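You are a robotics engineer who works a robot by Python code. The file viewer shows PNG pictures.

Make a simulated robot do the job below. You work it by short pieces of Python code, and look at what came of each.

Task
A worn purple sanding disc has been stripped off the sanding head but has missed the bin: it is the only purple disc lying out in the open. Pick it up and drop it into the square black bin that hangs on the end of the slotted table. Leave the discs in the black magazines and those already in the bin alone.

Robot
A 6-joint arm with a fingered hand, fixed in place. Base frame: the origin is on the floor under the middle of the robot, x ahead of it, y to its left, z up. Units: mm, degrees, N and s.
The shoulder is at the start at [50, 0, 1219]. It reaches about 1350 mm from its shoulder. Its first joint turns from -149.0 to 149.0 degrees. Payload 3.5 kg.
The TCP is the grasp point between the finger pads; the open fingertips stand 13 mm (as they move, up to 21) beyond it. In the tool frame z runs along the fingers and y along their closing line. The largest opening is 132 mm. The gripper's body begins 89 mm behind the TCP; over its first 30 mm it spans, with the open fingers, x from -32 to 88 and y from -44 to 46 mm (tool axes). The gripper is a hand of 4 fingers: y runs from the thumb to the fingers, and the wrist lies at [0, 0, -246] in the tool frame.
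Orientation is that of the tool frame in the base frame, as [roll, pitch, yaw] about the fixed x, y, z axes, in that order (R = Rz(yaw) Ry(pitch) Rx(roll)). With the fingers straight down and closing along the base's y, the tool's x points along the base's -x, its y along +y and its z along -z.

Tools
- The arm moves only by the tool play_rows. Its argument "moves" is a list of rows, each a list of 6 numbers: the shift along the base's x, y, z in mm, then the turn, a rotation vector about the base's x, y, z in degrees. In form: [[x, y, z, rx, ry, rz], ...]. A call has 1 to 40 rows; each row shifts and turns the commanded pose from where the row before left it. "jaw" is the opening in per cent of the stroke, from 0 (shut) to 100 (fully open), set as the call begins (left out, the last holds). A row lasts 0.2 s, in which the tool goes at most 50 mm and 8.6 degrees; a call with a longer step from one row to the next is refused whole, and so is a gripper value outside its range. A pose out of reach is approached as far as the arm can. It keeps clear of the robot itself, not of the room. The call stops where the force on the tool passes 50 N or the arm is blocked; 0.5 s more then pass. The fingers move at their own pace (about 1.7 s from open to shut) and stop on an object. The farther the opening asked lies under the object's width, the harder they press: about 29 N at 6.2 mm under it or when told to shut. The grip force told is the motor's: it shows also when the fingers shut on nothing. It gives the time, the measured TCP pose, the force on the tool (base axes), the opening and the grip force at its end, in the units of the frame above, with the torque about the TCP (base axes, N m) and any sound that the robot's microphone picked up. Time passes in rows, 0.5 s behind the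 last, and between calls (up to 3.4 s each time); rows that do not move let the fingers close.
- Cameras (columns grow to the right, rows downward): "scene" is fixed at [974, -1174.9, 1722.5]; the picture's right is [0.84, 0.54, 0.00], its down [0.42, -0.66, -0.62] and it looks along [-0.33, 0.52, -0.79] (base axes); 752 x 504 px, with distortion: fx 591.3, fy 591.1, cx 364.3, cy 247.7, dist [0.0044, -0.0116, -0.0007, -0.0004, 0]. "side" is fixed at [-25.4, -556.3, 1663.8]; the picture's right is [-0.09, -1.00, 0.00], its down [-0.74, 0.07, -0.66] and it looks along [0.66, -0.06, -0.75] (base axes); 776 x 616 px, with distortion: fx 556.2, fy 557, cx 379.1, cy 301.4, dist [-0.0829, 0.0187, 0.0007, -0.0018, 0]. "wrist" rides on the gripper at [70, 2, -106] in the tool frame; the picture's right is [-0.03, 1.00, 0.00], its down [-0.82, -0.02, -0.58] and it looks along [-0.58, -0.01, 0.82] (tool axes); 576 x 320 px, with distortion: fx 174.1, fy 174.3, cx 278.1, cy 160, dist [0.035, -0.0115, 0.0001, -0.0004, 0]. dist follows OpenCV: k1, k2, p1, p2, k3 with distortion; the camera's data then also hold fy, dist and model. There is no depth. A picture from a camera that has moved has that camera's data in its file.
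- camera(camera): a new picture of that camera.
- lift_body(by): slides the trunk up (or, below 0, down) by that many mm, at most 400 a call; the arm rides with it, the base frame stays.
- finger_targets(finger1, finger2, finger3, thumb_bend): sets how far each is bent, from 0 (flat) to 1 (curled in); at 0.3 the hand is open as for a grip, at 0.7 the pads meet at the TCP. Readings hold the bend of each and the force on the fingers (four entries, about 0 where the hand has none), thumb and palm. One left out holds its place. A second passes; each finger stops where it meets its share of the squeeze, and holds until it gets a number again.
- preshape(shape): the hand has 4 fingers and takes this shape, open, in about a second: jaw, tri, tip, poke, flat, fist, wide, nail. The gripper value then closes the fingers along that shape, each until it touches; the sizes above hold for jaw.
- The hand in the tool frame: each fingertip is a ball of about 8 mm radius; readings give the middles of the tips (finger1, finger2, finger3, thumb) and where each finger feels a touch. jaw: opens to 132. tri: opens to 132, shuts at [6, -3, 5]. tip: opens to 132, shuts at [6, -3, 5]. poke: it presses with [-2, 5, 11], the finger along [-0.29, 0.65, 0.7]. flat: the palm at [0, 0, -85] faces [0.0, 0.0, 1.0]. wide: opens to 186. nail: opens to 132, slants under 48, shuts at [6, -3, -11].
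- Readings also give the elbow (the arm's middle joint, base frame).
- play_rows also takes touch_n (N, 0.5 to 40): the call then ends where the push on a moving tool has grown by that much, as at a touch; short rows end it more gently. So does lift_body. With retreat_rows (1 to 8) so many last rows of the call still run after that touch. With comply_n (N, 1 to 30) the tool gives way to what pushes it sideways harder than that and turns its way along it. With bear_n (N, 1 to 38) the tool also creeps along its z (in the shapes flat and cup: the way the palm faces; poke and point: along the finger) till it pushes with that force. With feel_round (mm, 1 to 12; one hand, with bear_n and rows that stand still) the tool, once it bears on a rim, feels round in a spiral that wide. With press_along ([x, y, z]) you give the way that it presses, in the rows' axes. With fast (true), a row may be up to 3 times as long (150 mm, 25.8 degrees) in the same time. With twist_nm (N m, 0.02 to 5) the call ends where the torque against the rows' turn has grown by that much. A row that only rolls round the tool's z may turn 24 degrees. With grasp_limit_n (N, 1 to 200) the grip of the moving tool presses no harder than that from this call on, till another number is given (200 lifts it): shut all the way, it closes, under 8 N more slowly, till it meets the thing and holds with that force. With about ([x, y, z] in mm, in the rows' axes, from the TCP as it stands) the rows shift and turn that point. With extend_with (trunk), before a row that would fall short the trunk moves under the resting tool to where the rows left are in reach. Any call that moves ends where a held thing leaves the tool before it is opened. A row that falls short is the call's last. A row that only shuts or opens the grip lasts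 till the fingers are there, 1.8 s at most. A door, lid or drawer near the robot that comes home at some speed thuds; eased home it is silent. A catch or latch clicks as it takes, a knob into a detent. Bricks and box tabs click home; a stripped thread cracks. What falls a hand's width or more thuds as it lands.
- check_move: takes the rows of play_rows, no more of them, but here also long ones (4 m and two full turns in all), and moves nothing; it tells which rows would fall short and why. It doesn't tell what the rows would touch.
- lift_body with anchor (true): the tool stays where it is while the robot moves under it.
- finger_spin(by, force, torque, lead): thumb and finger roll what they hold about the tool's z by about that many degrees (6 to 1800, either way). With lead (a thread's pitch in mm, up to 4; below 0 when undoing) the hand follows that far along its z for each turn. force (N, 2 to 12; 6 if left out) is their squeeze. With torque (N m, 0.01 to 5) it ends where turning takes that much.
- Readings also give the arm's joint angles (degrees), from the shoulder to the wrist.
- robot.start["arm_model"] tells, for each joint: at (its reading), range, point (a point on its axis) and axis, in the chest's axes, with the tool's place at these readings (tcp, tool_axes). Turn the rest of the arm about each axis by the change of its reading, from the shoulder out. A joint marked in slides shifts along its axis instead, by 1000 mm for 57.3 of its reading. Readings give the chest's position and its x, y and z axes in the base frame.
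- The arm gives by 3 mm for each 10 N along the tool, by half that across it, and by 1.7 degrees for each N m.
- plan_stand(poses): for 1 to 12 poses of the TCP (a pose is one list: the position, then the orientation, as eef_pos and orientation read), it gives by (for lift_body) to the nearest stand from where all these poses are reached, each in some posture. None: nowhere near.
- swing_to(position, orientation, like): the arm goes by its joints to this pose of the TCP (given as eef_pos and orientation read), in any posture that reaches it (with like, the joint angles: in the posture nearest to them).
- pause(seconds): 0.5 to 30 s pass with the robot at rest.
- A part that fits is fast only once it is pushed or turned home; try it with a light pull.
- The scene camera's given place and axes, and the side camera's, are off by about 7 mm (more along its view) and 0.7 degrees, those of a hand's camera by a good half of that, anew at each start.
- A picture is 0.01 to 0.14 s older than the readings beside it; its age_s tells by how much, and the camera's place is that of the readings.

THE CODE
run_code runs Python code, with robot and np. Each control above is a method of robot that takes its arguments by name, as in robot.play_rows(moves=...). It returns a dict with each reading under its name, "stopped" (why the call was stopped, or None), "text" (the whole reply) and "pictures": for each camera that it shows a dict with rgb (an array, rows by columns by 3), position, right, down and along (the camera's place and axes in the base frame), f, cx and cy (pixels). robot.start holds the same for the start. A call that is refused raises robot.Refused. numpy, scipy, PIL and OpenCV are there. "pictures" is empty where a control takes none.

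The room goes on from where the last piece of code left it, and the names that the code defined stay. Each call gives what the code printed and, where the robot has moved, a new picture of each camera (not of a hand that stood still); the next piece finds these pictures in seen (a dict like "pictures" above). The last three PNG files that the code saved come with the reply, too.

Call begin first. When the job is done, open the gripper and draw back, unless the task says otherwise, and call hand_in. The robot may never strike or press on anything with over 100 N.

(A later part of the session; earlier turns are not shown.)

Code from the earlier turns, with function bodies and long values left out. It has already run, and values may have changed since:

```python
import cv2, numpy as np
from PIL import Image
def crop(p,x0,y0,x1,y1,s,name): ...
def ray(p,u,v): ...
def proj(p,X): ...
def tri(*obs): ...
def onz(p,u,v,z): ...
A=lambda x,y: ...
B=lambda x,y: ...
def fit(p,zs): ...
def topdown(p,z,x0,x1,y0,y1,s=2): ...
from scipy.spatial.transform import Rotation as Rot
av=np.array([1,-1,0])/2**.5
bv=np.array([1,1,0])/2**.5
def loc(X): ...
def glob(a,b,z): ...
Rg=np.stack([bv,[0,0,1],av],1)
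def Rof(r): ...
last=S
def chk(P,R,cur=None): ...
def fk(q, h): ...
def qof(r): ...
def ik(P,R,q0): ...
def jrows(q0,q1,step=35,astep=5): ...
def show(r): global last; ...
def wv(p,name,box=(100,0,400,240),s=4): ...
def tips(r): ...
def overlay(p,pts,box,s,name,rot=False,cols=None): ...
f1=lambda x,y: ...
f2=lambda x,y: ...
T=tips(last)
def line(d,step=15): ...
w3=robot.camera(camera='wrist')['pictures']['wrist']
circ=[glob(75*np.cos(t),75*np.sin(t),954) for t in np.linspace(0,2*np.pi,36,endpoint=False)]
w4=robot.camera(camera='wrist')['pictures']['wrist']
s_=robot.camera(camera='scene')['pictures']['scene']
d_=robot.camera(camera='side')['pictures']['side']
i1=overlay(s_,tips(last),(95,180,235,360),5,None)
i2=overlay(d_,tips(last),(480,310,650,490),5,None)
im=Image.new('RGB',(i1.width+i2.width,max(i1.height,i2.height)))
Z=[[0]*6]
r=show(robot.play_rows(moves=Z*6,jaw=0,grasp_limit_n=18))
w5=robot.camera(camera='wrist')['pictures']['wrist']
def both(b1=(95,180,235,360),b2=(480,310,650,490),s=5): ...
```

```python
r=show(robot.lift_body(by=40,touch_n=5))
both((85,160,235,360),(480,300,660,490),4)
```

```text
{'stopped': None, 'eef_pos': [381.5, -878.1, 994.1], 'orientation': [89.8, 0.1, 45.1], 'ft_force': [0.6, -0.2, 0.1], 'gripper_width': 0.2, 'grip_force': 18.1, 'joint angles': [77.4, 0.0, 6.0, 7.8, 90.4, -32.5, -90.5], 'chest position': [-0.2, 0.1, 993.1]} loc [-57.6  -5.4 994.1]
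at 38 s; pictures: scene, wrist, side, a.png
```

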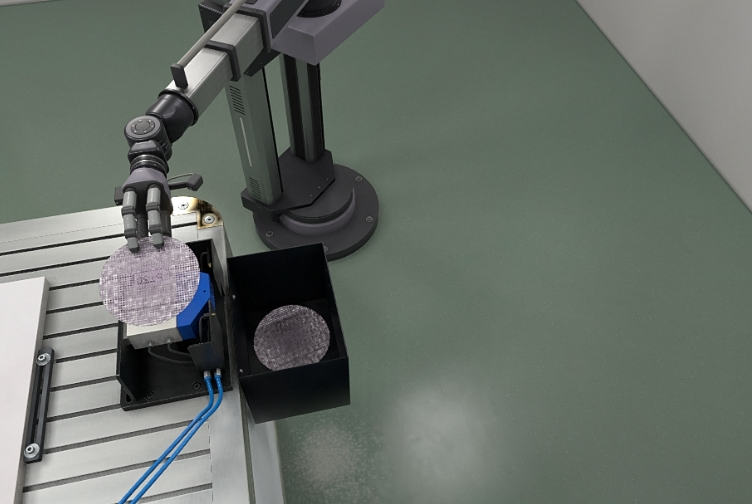

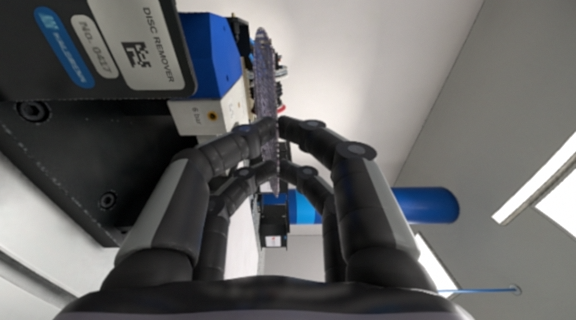

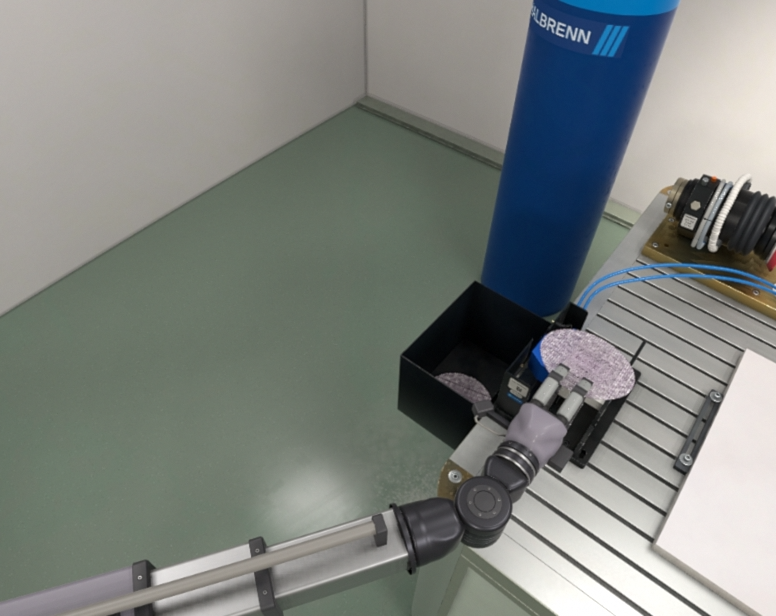

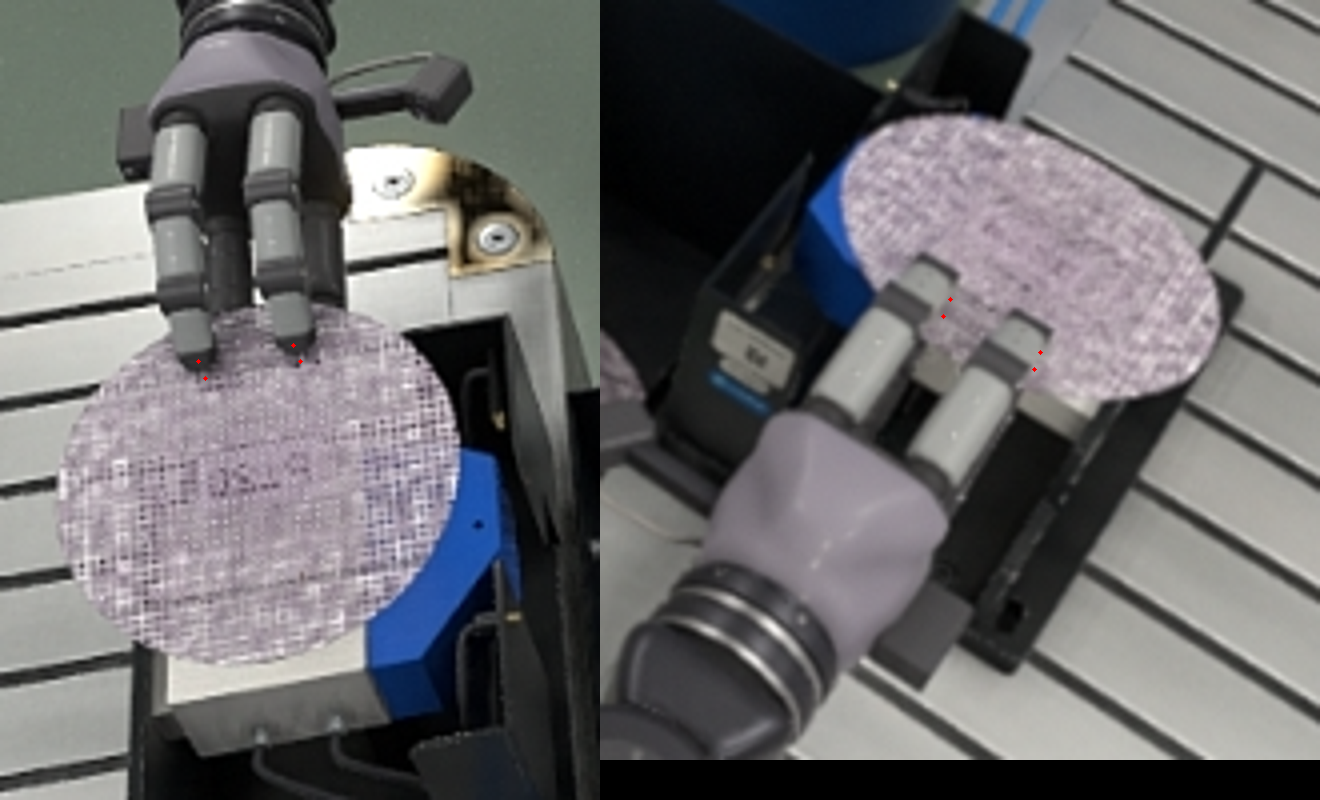

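```python
r=show(robot.lift_body(by=80));r=show(robot.lift_body(by=165))
def Rp(p): return Rot.from_rotvec(bv*p,degrees=True)*Rot.from_matrix(Rg)
print(Rp(60).apply([0,0,1]))
def wristpath(W0,p0,W1,p1,n):
    ts=np.linspace(0,1,n+1);ts=ts*.4+.6*(3*ts**2-2*ts**3)
    ps=[(W0+(W1-W0)*t+Rp(p0+(p1-p0)*t).apply([0,0,246.4]),Rp(p0+(p1-p0)*t)) for t in ts]
    return [list(map(float,np.r_[b[0]-a[0],(b[1]*a[1].inv()).as_rotvec(degrees=True)])) for a,b in zip(ps,ps[1:])]
W0=np.array(last['eef_pos'])-Rof(last).apply([0,0,246.4]);print(loc(W0))
W1=glob(-215,182,W0[2]);W2=glob(-120,182,W0[2])
rows=wristpath(W0,0,W1,25,18)+wristpath(W1,25,W2,60,18)
c=robot.check_move(moves=rows)['text'];print(c)
if c.startswith('every'):
    r=show(robot.play_rows(moves=rows))
```

```text
{'stopped': None, 'eef_pos': [381.4, -879.3, 1073.9], 'orientation': [90.0, 0.1, 45.1], 'ft_force': [-0.8, 0.1, -0.9], 'gripper_width': 0.2, 'grip_force': 18.6, 'joint angles': [77.4, 0.0, 6.0, 7.8, 89.9, -32.5, -90.1], 'chest position': [-0.2, 0.7, 1074.4]} loc [ -56.8   -6.3 1073.9]
{'stopped': None, 'eef_pos': [381.4, -878.5, 1238.7], 'orientation': [89.9, 0.1, 45.1], 'ft_force': [0.6, -0.3, -0.7], 'gripper_width': 0.2, 'grip_force': 17.9, 'joint angles': [77.4, 0.0, 6.0, 7.8, 90.1, -32.5, -90.2], 'chest position': [0.4, -0.3, 1238.9]} loc [ -57.3   -5.7 1238.7]
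[ 0.35355339 -0.35355339 -0.8660254 ]
[-303.7   -6.2 1238.3]
every row is in reach
fingertips at the last pose, as now bent (base frame): [[575.0, -780.0, 1026.0], [550.0, -806.0, 1026.0], [543.0, -799.0, 1020.0], [569.0, -773.0, 1020.0]]
{'stopped': None, 'eef_pos': [558.4, -787.4, 1025.4], 'orientation': [149.8, 0.1, 45.0], 'ft_force': [-0.3, -0.3, 0.4], 'gripper_width': 0.2, 'grip_force': 17.9, 'joint angles': [58.9, 0.0, 8.8, 10.5, 7.9, -60.8, -16.1], 'chest position': [-0.7, 0.8, 1238.7]} loc [   3.4  183.8 1025.4]
at 50 s; pictures: scene, wrist, side
```

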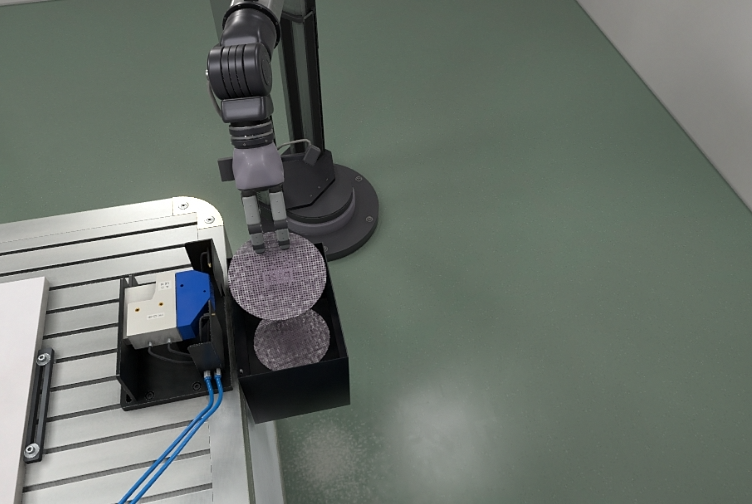

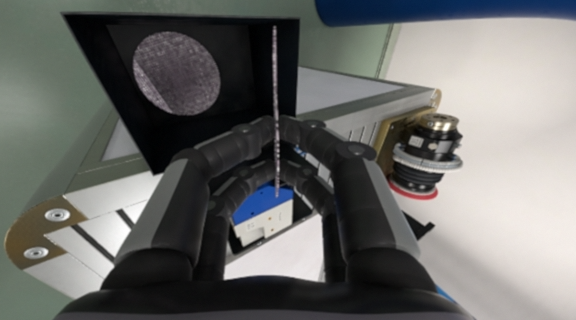

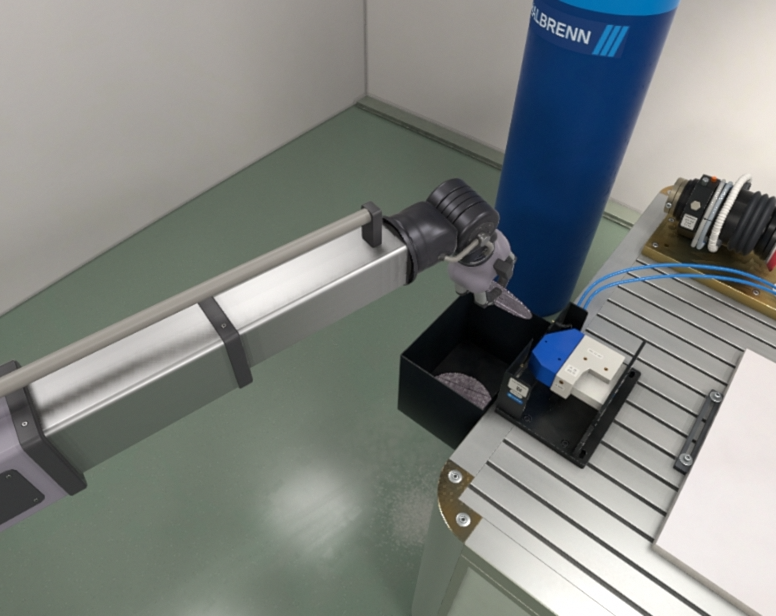

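```python
w6=seen['wrist']
rim=[glob(a,b,866) for a in np.linspace(-108,130,9) for b in (96,268)]+[glob(a,b,866) for a in (-108,130) for b in np.linspace(96,268,7)]
dc=[np.array(last['eef_pos'])+Rof(last).apply([75*np.cos(t),0,57+75*np.sin(t)]) for t in np.linspace(0,2*np.pi,24,endpoint=False)]
overlay(w6,rim+dc,(40,0,340,220),5,'b.png')
overlay(seen['scene'],dc,(200,200,370,440),4,'a.png')
for q in [(65,12),(299,19),(153,174)]: print(loc(onz(w6,*q,866)))
print(tri((w6,65,12),A(969,131),B(86,381)),tri((w6,299,19),A(1071,589),B(381,86)),tri((w6,153,174),A(592,197)))
```

```text
[-105.2  274.2  866. ]
[132.3 272.1 866. ]
[-107.5  101.   866. ]
(array([ 545.3, -647.5,  874.8]), [np.float64(1.6), np.float64(1.1), np.float64(0.8)]) (array([ 710.9, -813.9,  870.7]), [np.float64(1.4), np.float64(0.4), np.float64(1.2)]) (array([ 422.1, -766.8,  870. ]), [np.float64(1.4), np.float64(1.4)])
at 50 s; pictures: b.png, a.png
```

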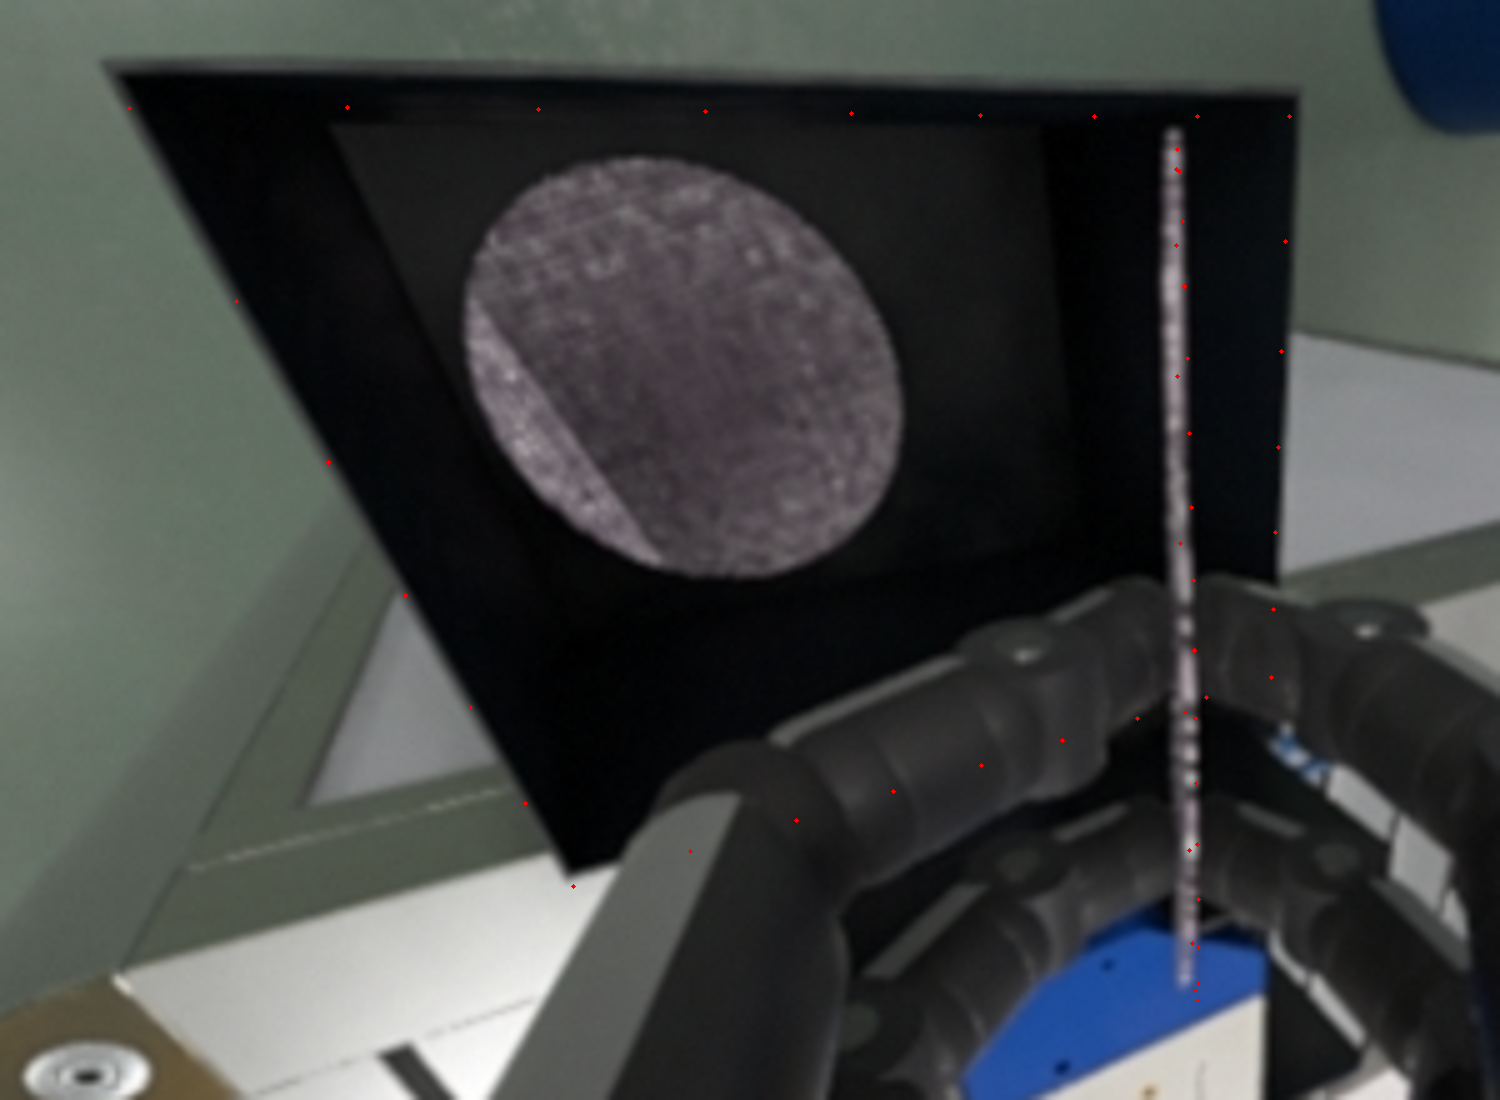

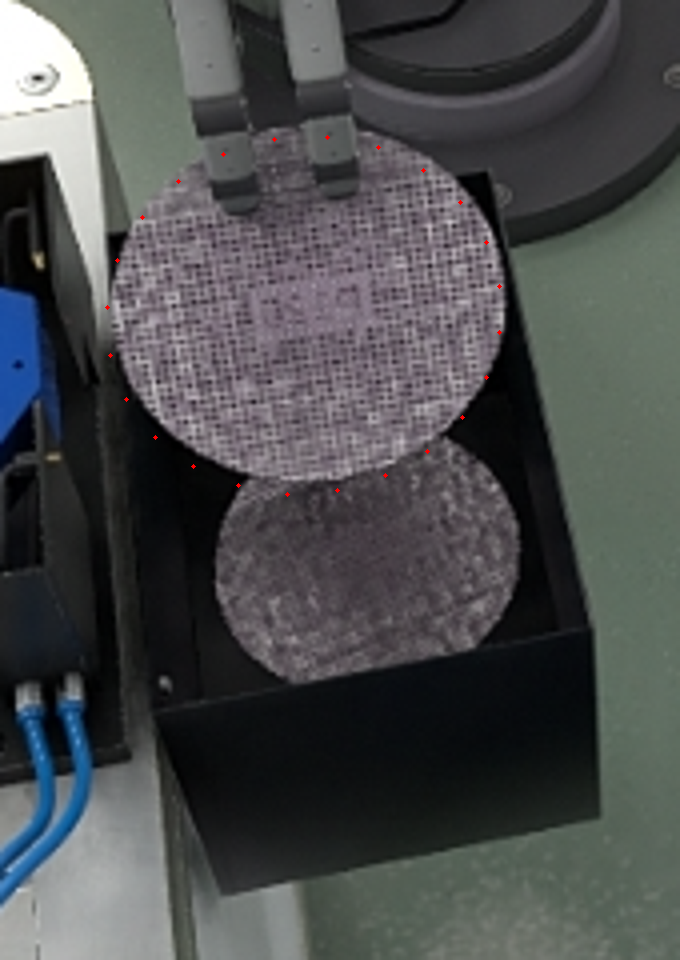

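```python
r=show(robot.lift_body(by=-105,touch_n=3))
both((200,200,370,440),(380,240,600,470),4)
```

```text
{'stopped': None, 'eef_pos': [558.0, -787.5, 921.5], 'orientation': [149.8, 0.1, 45.0], 'ft_force': [-0.2, 0.1, 0.5], 'gripper_width': 0.2, 'grip_force': 17.6, 'joint angles': [59.0, 0.0, 8.9, 10.4, 7.9, -60.8, -16.1], 'chest position': [-0.7, -0.3, 1135.7]} loc [  3.2 183.5 921.5]
at 57 s; pictures: scene, wrist, side, a.png
```

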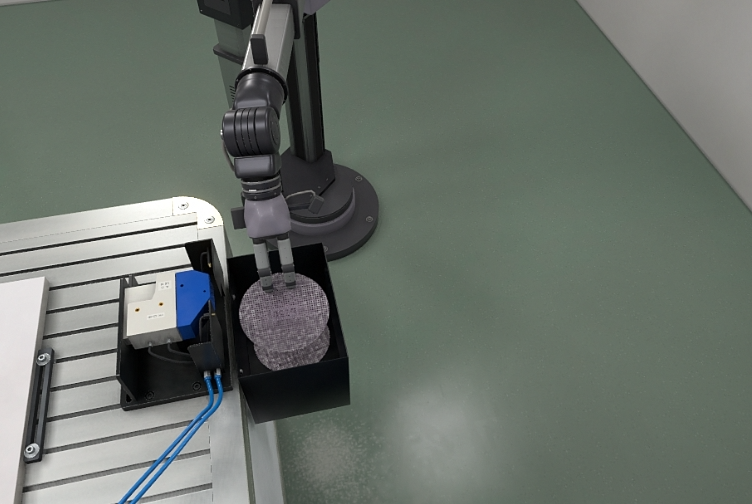

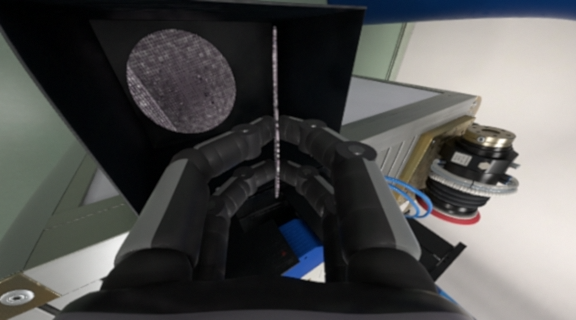

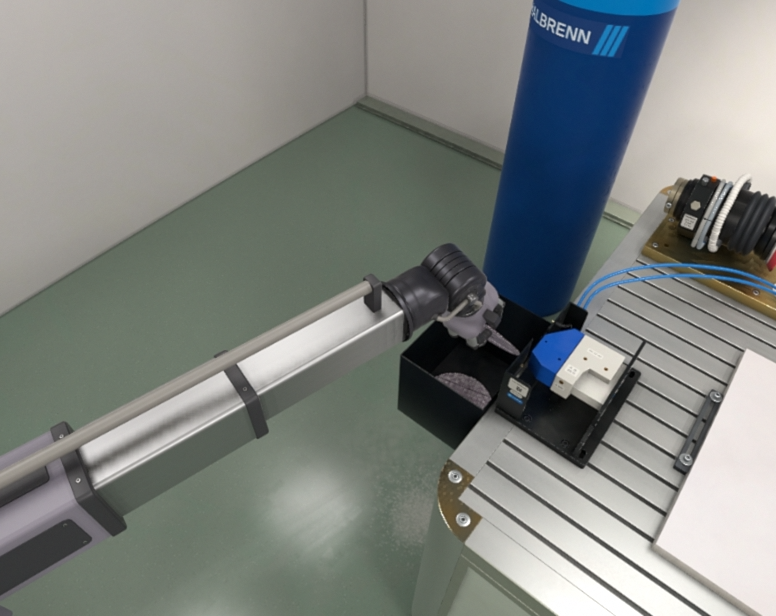

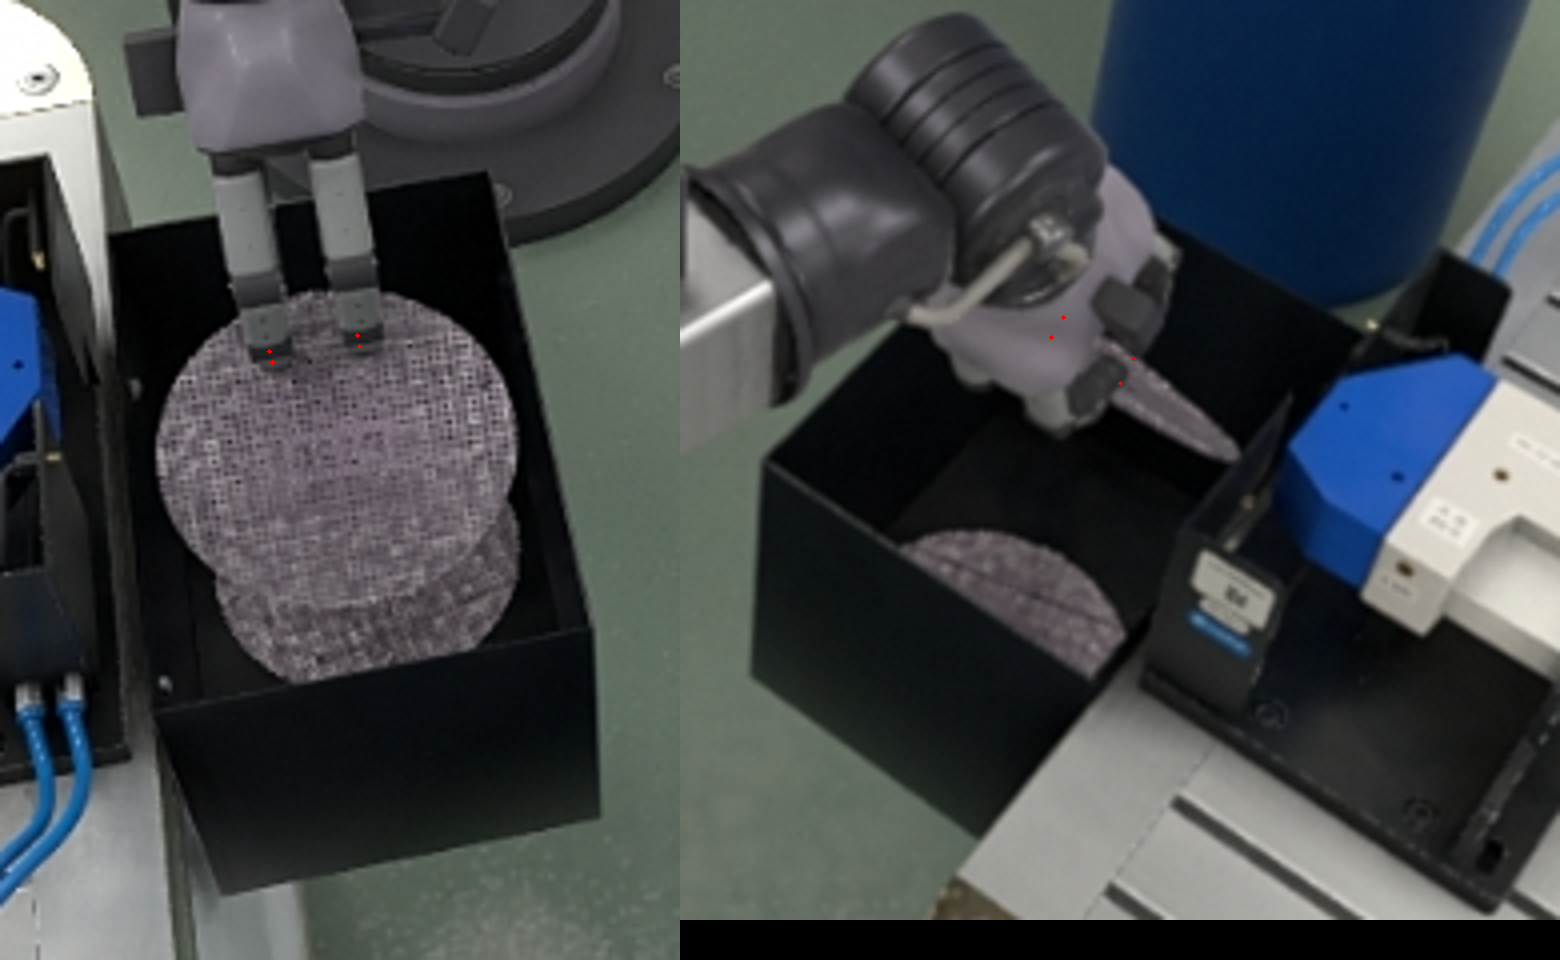

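```python
r=show(robot.lift_body(by=-70,touch_n=3))
if r['stopped'] is None:
    r=show(robot.play_rows(moves=Z*8,jaw=35));print(r['text'])
both((200,200,370,440),(380,240,600,470),4)
```

```text
{'stopped': None, 'eef_pos': [559.4, -788.0, 852.2], 'orientation': [149.8, 0.1, 45.0], 'ft_force': [-0.3, -0.5, -0.2], 'gripper_width': 0.2, 'grip_force': 17.9, 'joint angles': [58.9, 0.0, 8.9, 10.4, 7.9, -60.8, -16.1], 'chest position': [1.2, -1.2, 1065.3]} loc [  4.5 184.1 852.2]
{'stopped': None, 'eef_pos': [559.4, -788.0, 852.4], 'orientation': [149.8, 0.1, 45.0], 'ft_force': [-0.4, 0.1, -0.9], 'gripper_width': 45.3, 'grip_force': 0.0, 'joint angles': [59.0, 0.0, 8.9, 10.4, 7.9, -60.8, -16.1], 'chest position': [1.2, -1.2, 1065.4]} loc [  4.5 184.1 852.4]
t: 64.4
eef_pos: [559.4, -788.0, 852.4]
orientation: [149.8, 0.1, 45.0]
ft_force: [-0.4, 0.1, -0.9]
mean force: [0.12, -0.05, 0.03]
torque: [-0.03, -0.01, 0.0]
gripper_width: 45.3
grip_force: 0.0
shape: jaw
bend: [0.56, 0.56, 0.56, 0.56]
finger forces: [0.0, 0.0, 0.1, 0.0, 0.0, 0.1]
fingertips: [[17.4, 29.7, 7.1], [-18.0, 31.1, 4.7], [-18.4, -31.0, 5.1], [18.2, -30.3, 5.4]]
joint angles: [59.0, 0.0, 8.9, 10.4, 7.9, -60.8, -16.1]
elbow: [419.9, -615.5, 1064.9]
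joints allow a turn about the tool's z of: [180.0, -150.0]
trunk travel left (down, up): [-730.0, 240.0]
chest position: [1.2, -1.2, 1065.4]
chest axes: [[1.0, 0.0, 0.0], [0.0, 1.0, 0.0], [0.0, 0.0, 1.0]]
at 64 s; pictures: scene, wrist, side, a.png
```

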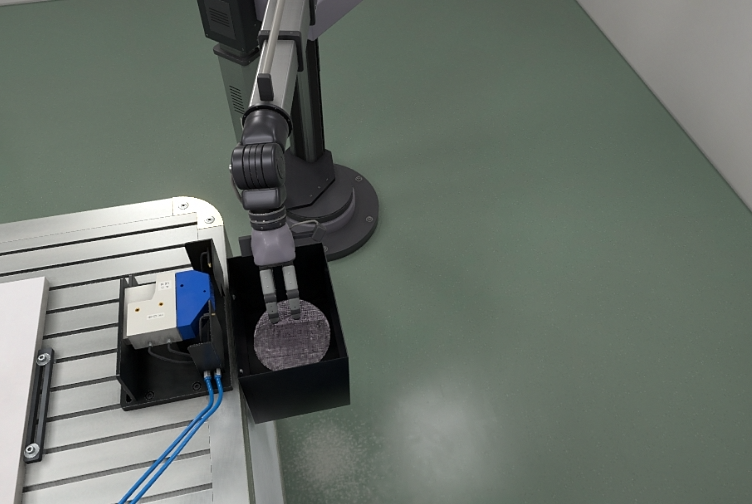

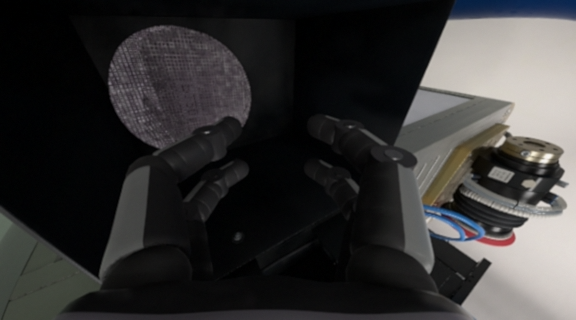

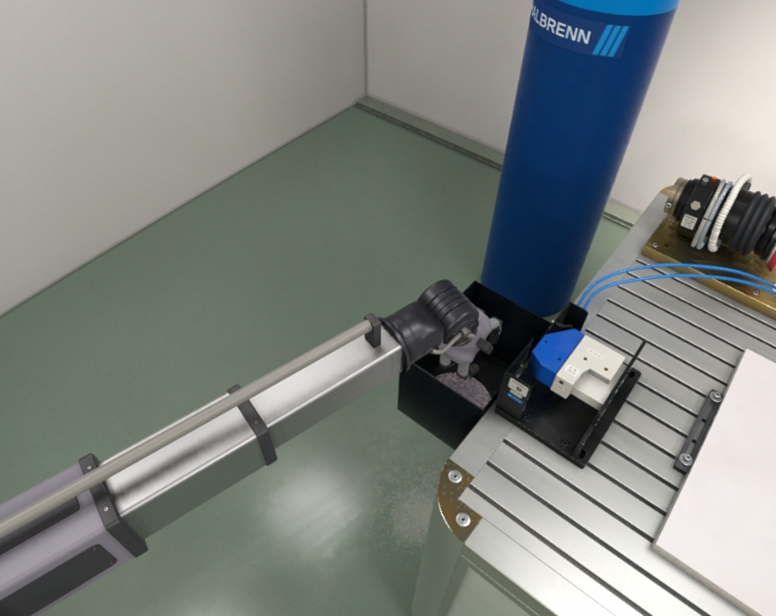

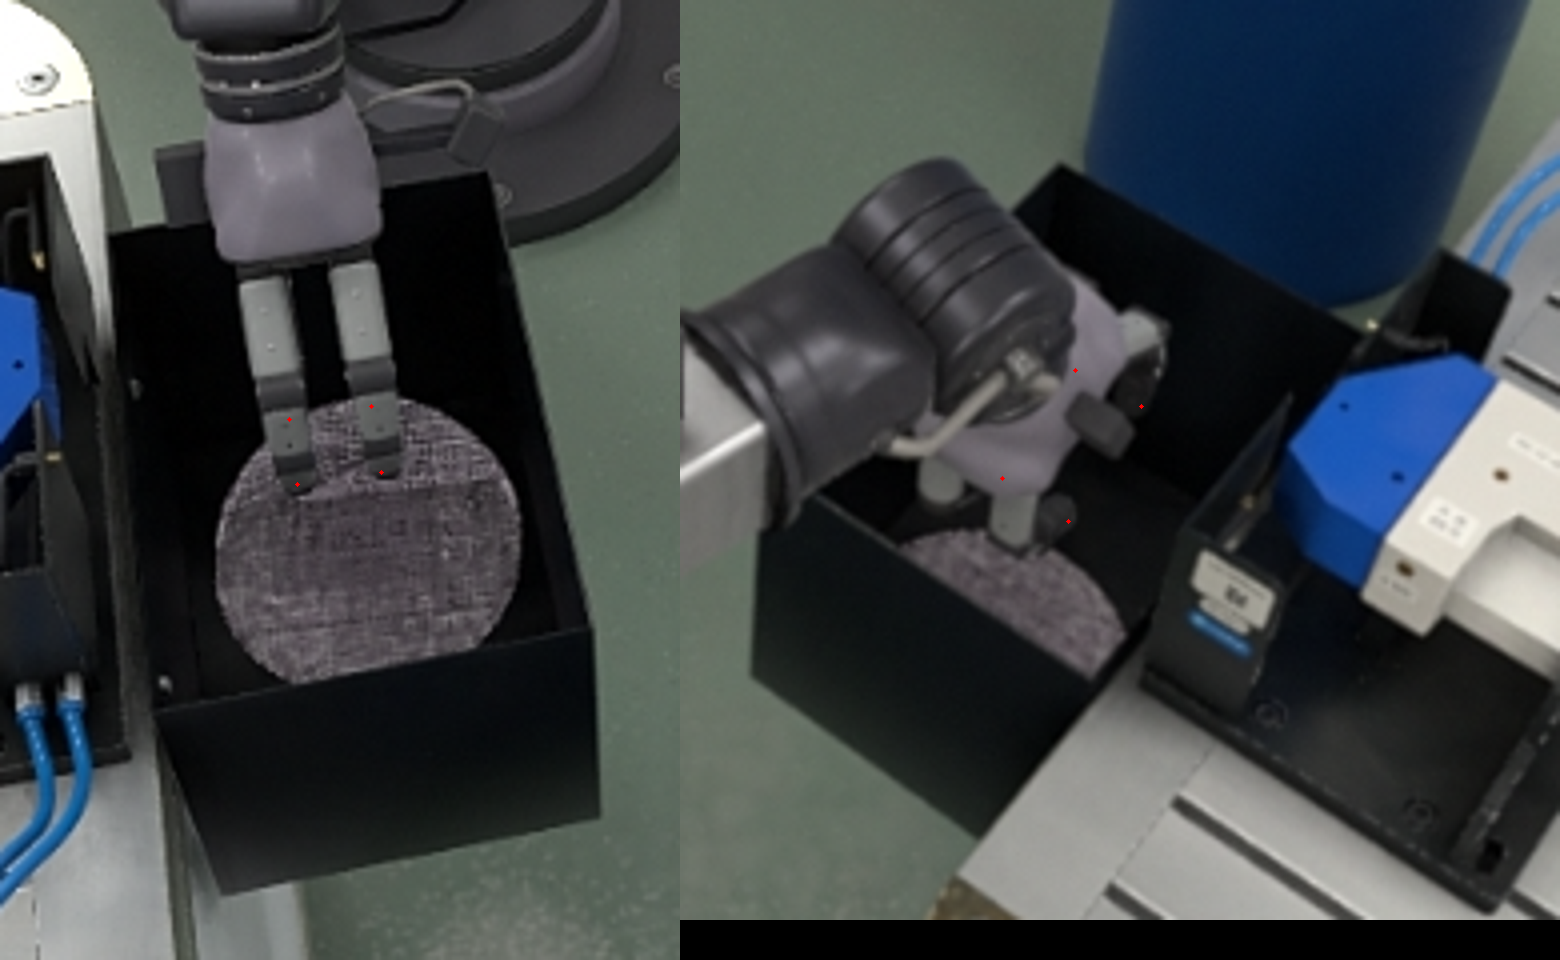

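```python
r=show(robot.lift_body(by=200))
w7=robot.camera(camera='wrist')['pictures']['wrist'];crop(w7,40,0,340,220,4,'b.png')
q0=qof(last);q1=q0.copy();q1[0]=35;q1[1]=700
r=show(robot.play_rows(moves=jrows(q0,q1),jaw=100))
r=show(robot.pause(seconds=2))
crop(robot.camera(camera='scene')['pictures']['scene'],80,210,370,440,4,'a.png')
```

```text
{'stopped': None, 'eef_pos': [557.2, -788.2, 1050.7], 'orientation': [150.2, 0.1, 45.1], 'ft_force': [-0.7, -0.5, -0.3], 'gripper_width': 45.3, 'grip_force': 0.1, 'joint angles': [59.0, 0.0, 8.9, 10.4, 8.0, -61.1, -16.1], 'chest position': [1.5, 0.8, 1264.7]} loc [   3.1  182.4 1050.7]
{'stopped': None, 'eef_pos': [738.2, -445.1, 1051.9], 'orientation': [150.2, -0.1, 68.9], 'ft_force': [-1.1, -0.3, 0.2], 'gripper_width': 131.5, 'grip_force': 0.0, 'joint angles': [35.0, 0.0, 5.6, 7.0, 7.8, -61.2, -16.0], 'chest position': [0.8, -0.2, 1264.3]} loc [-111.5  553.  1051.9]
{'stopped': None, 'eef_pos': [738.1, -445.3, 1051.9], 'orientation': [150.2, -0.2, 69.0], 'ft_force': [0.2, 0.4, 0.5], 'gripper_width': 131.5, 'grip_force': 0.1, 'joint angles': [35.1, 0.0, 5.6, 7.0, 7.9, -61.2, -16.0], 'chest position': [0.8, -0.1, 1264.3]} loc [-111.4  552.8 1051.9]
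at 72 s; pictures: scene, wrist, side, b.png, a.png
```

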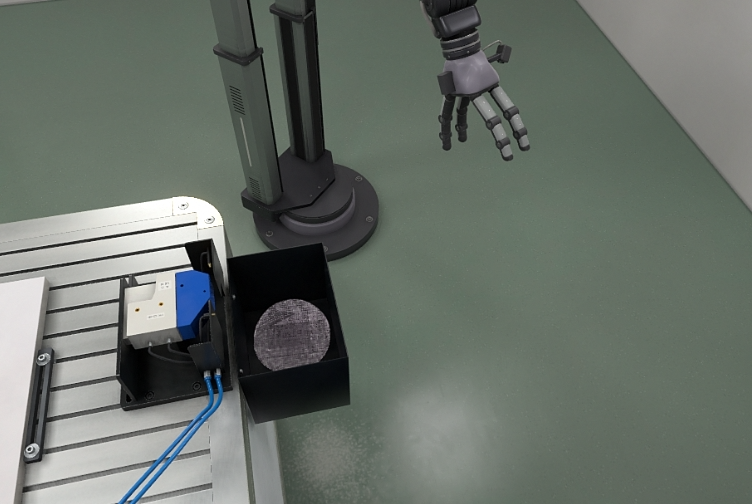

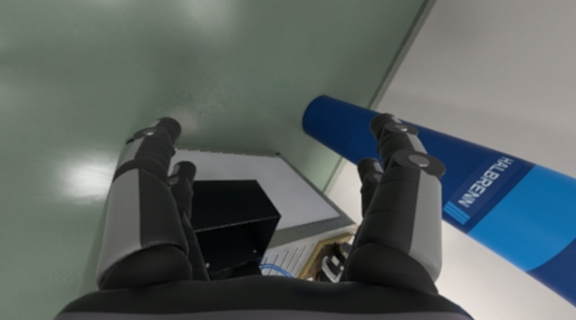

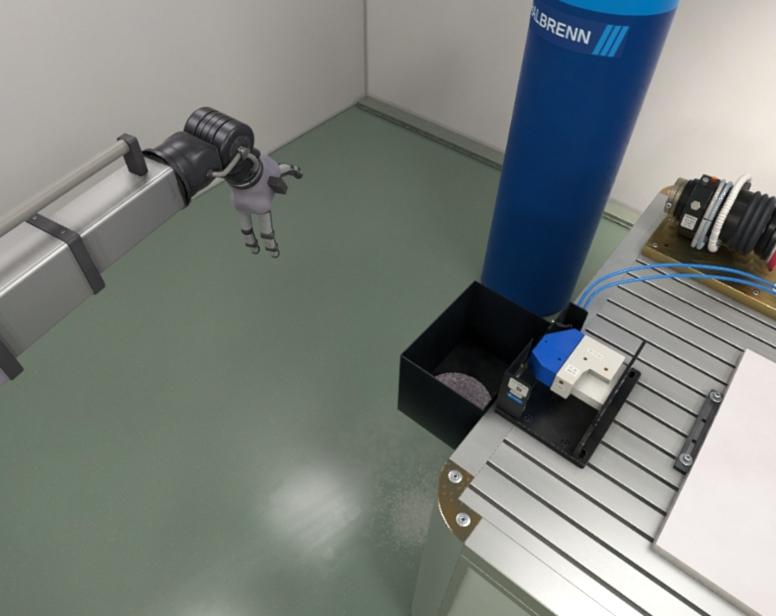

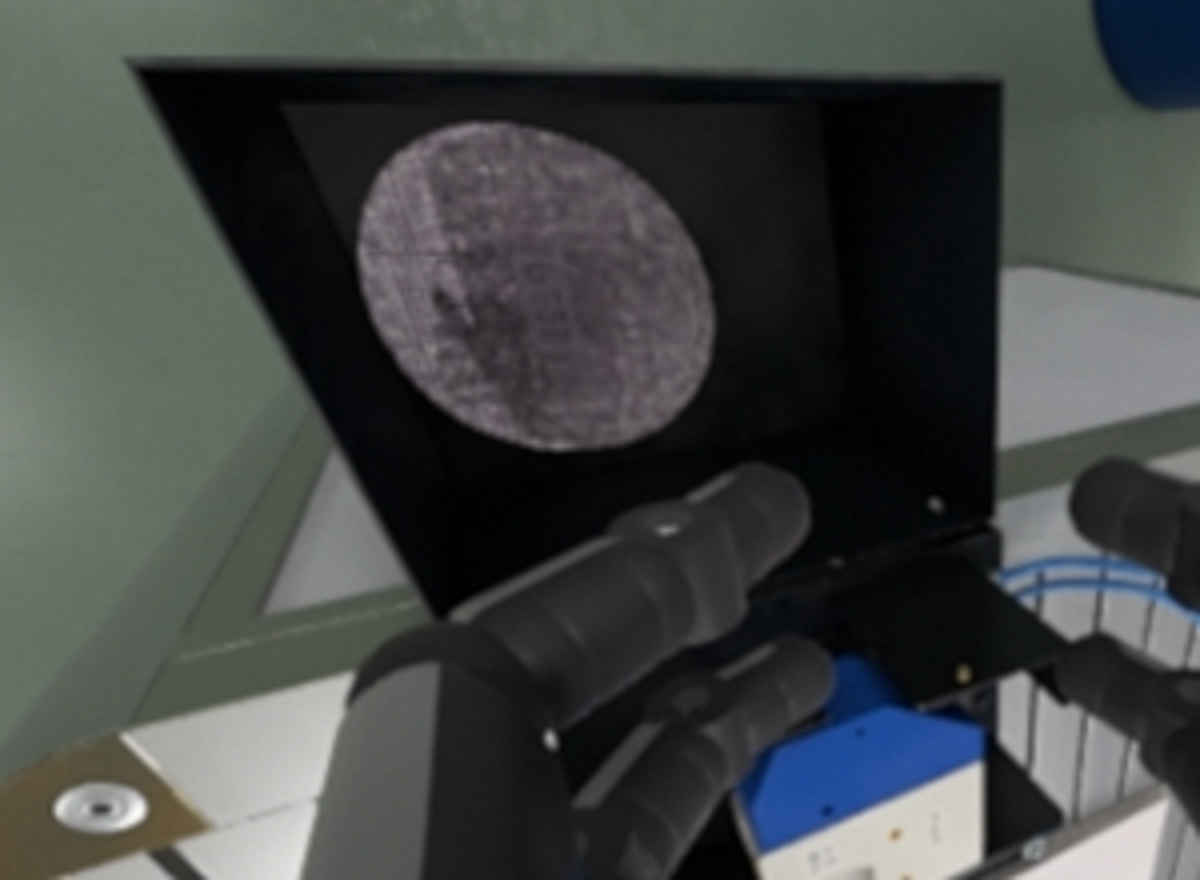

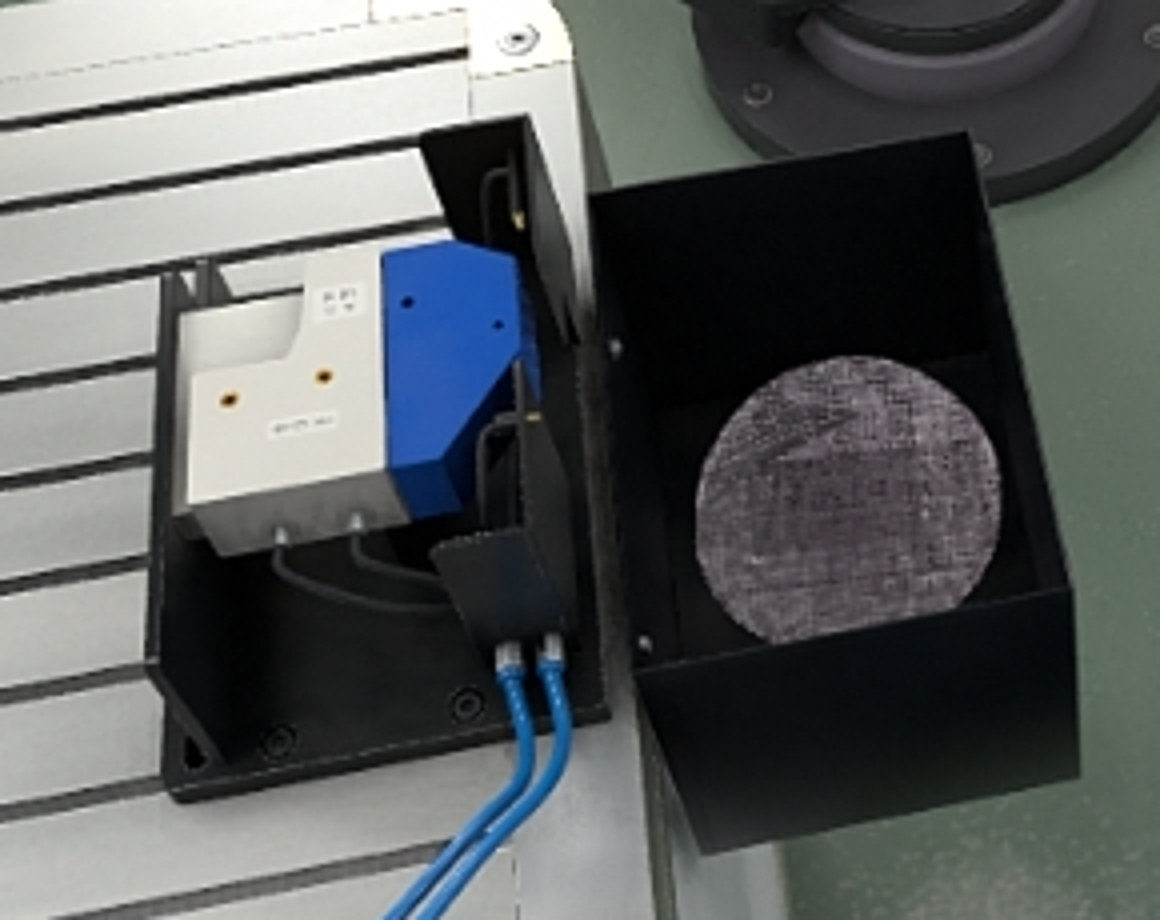

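Request:
hand_in()

```text
Handed in.
```

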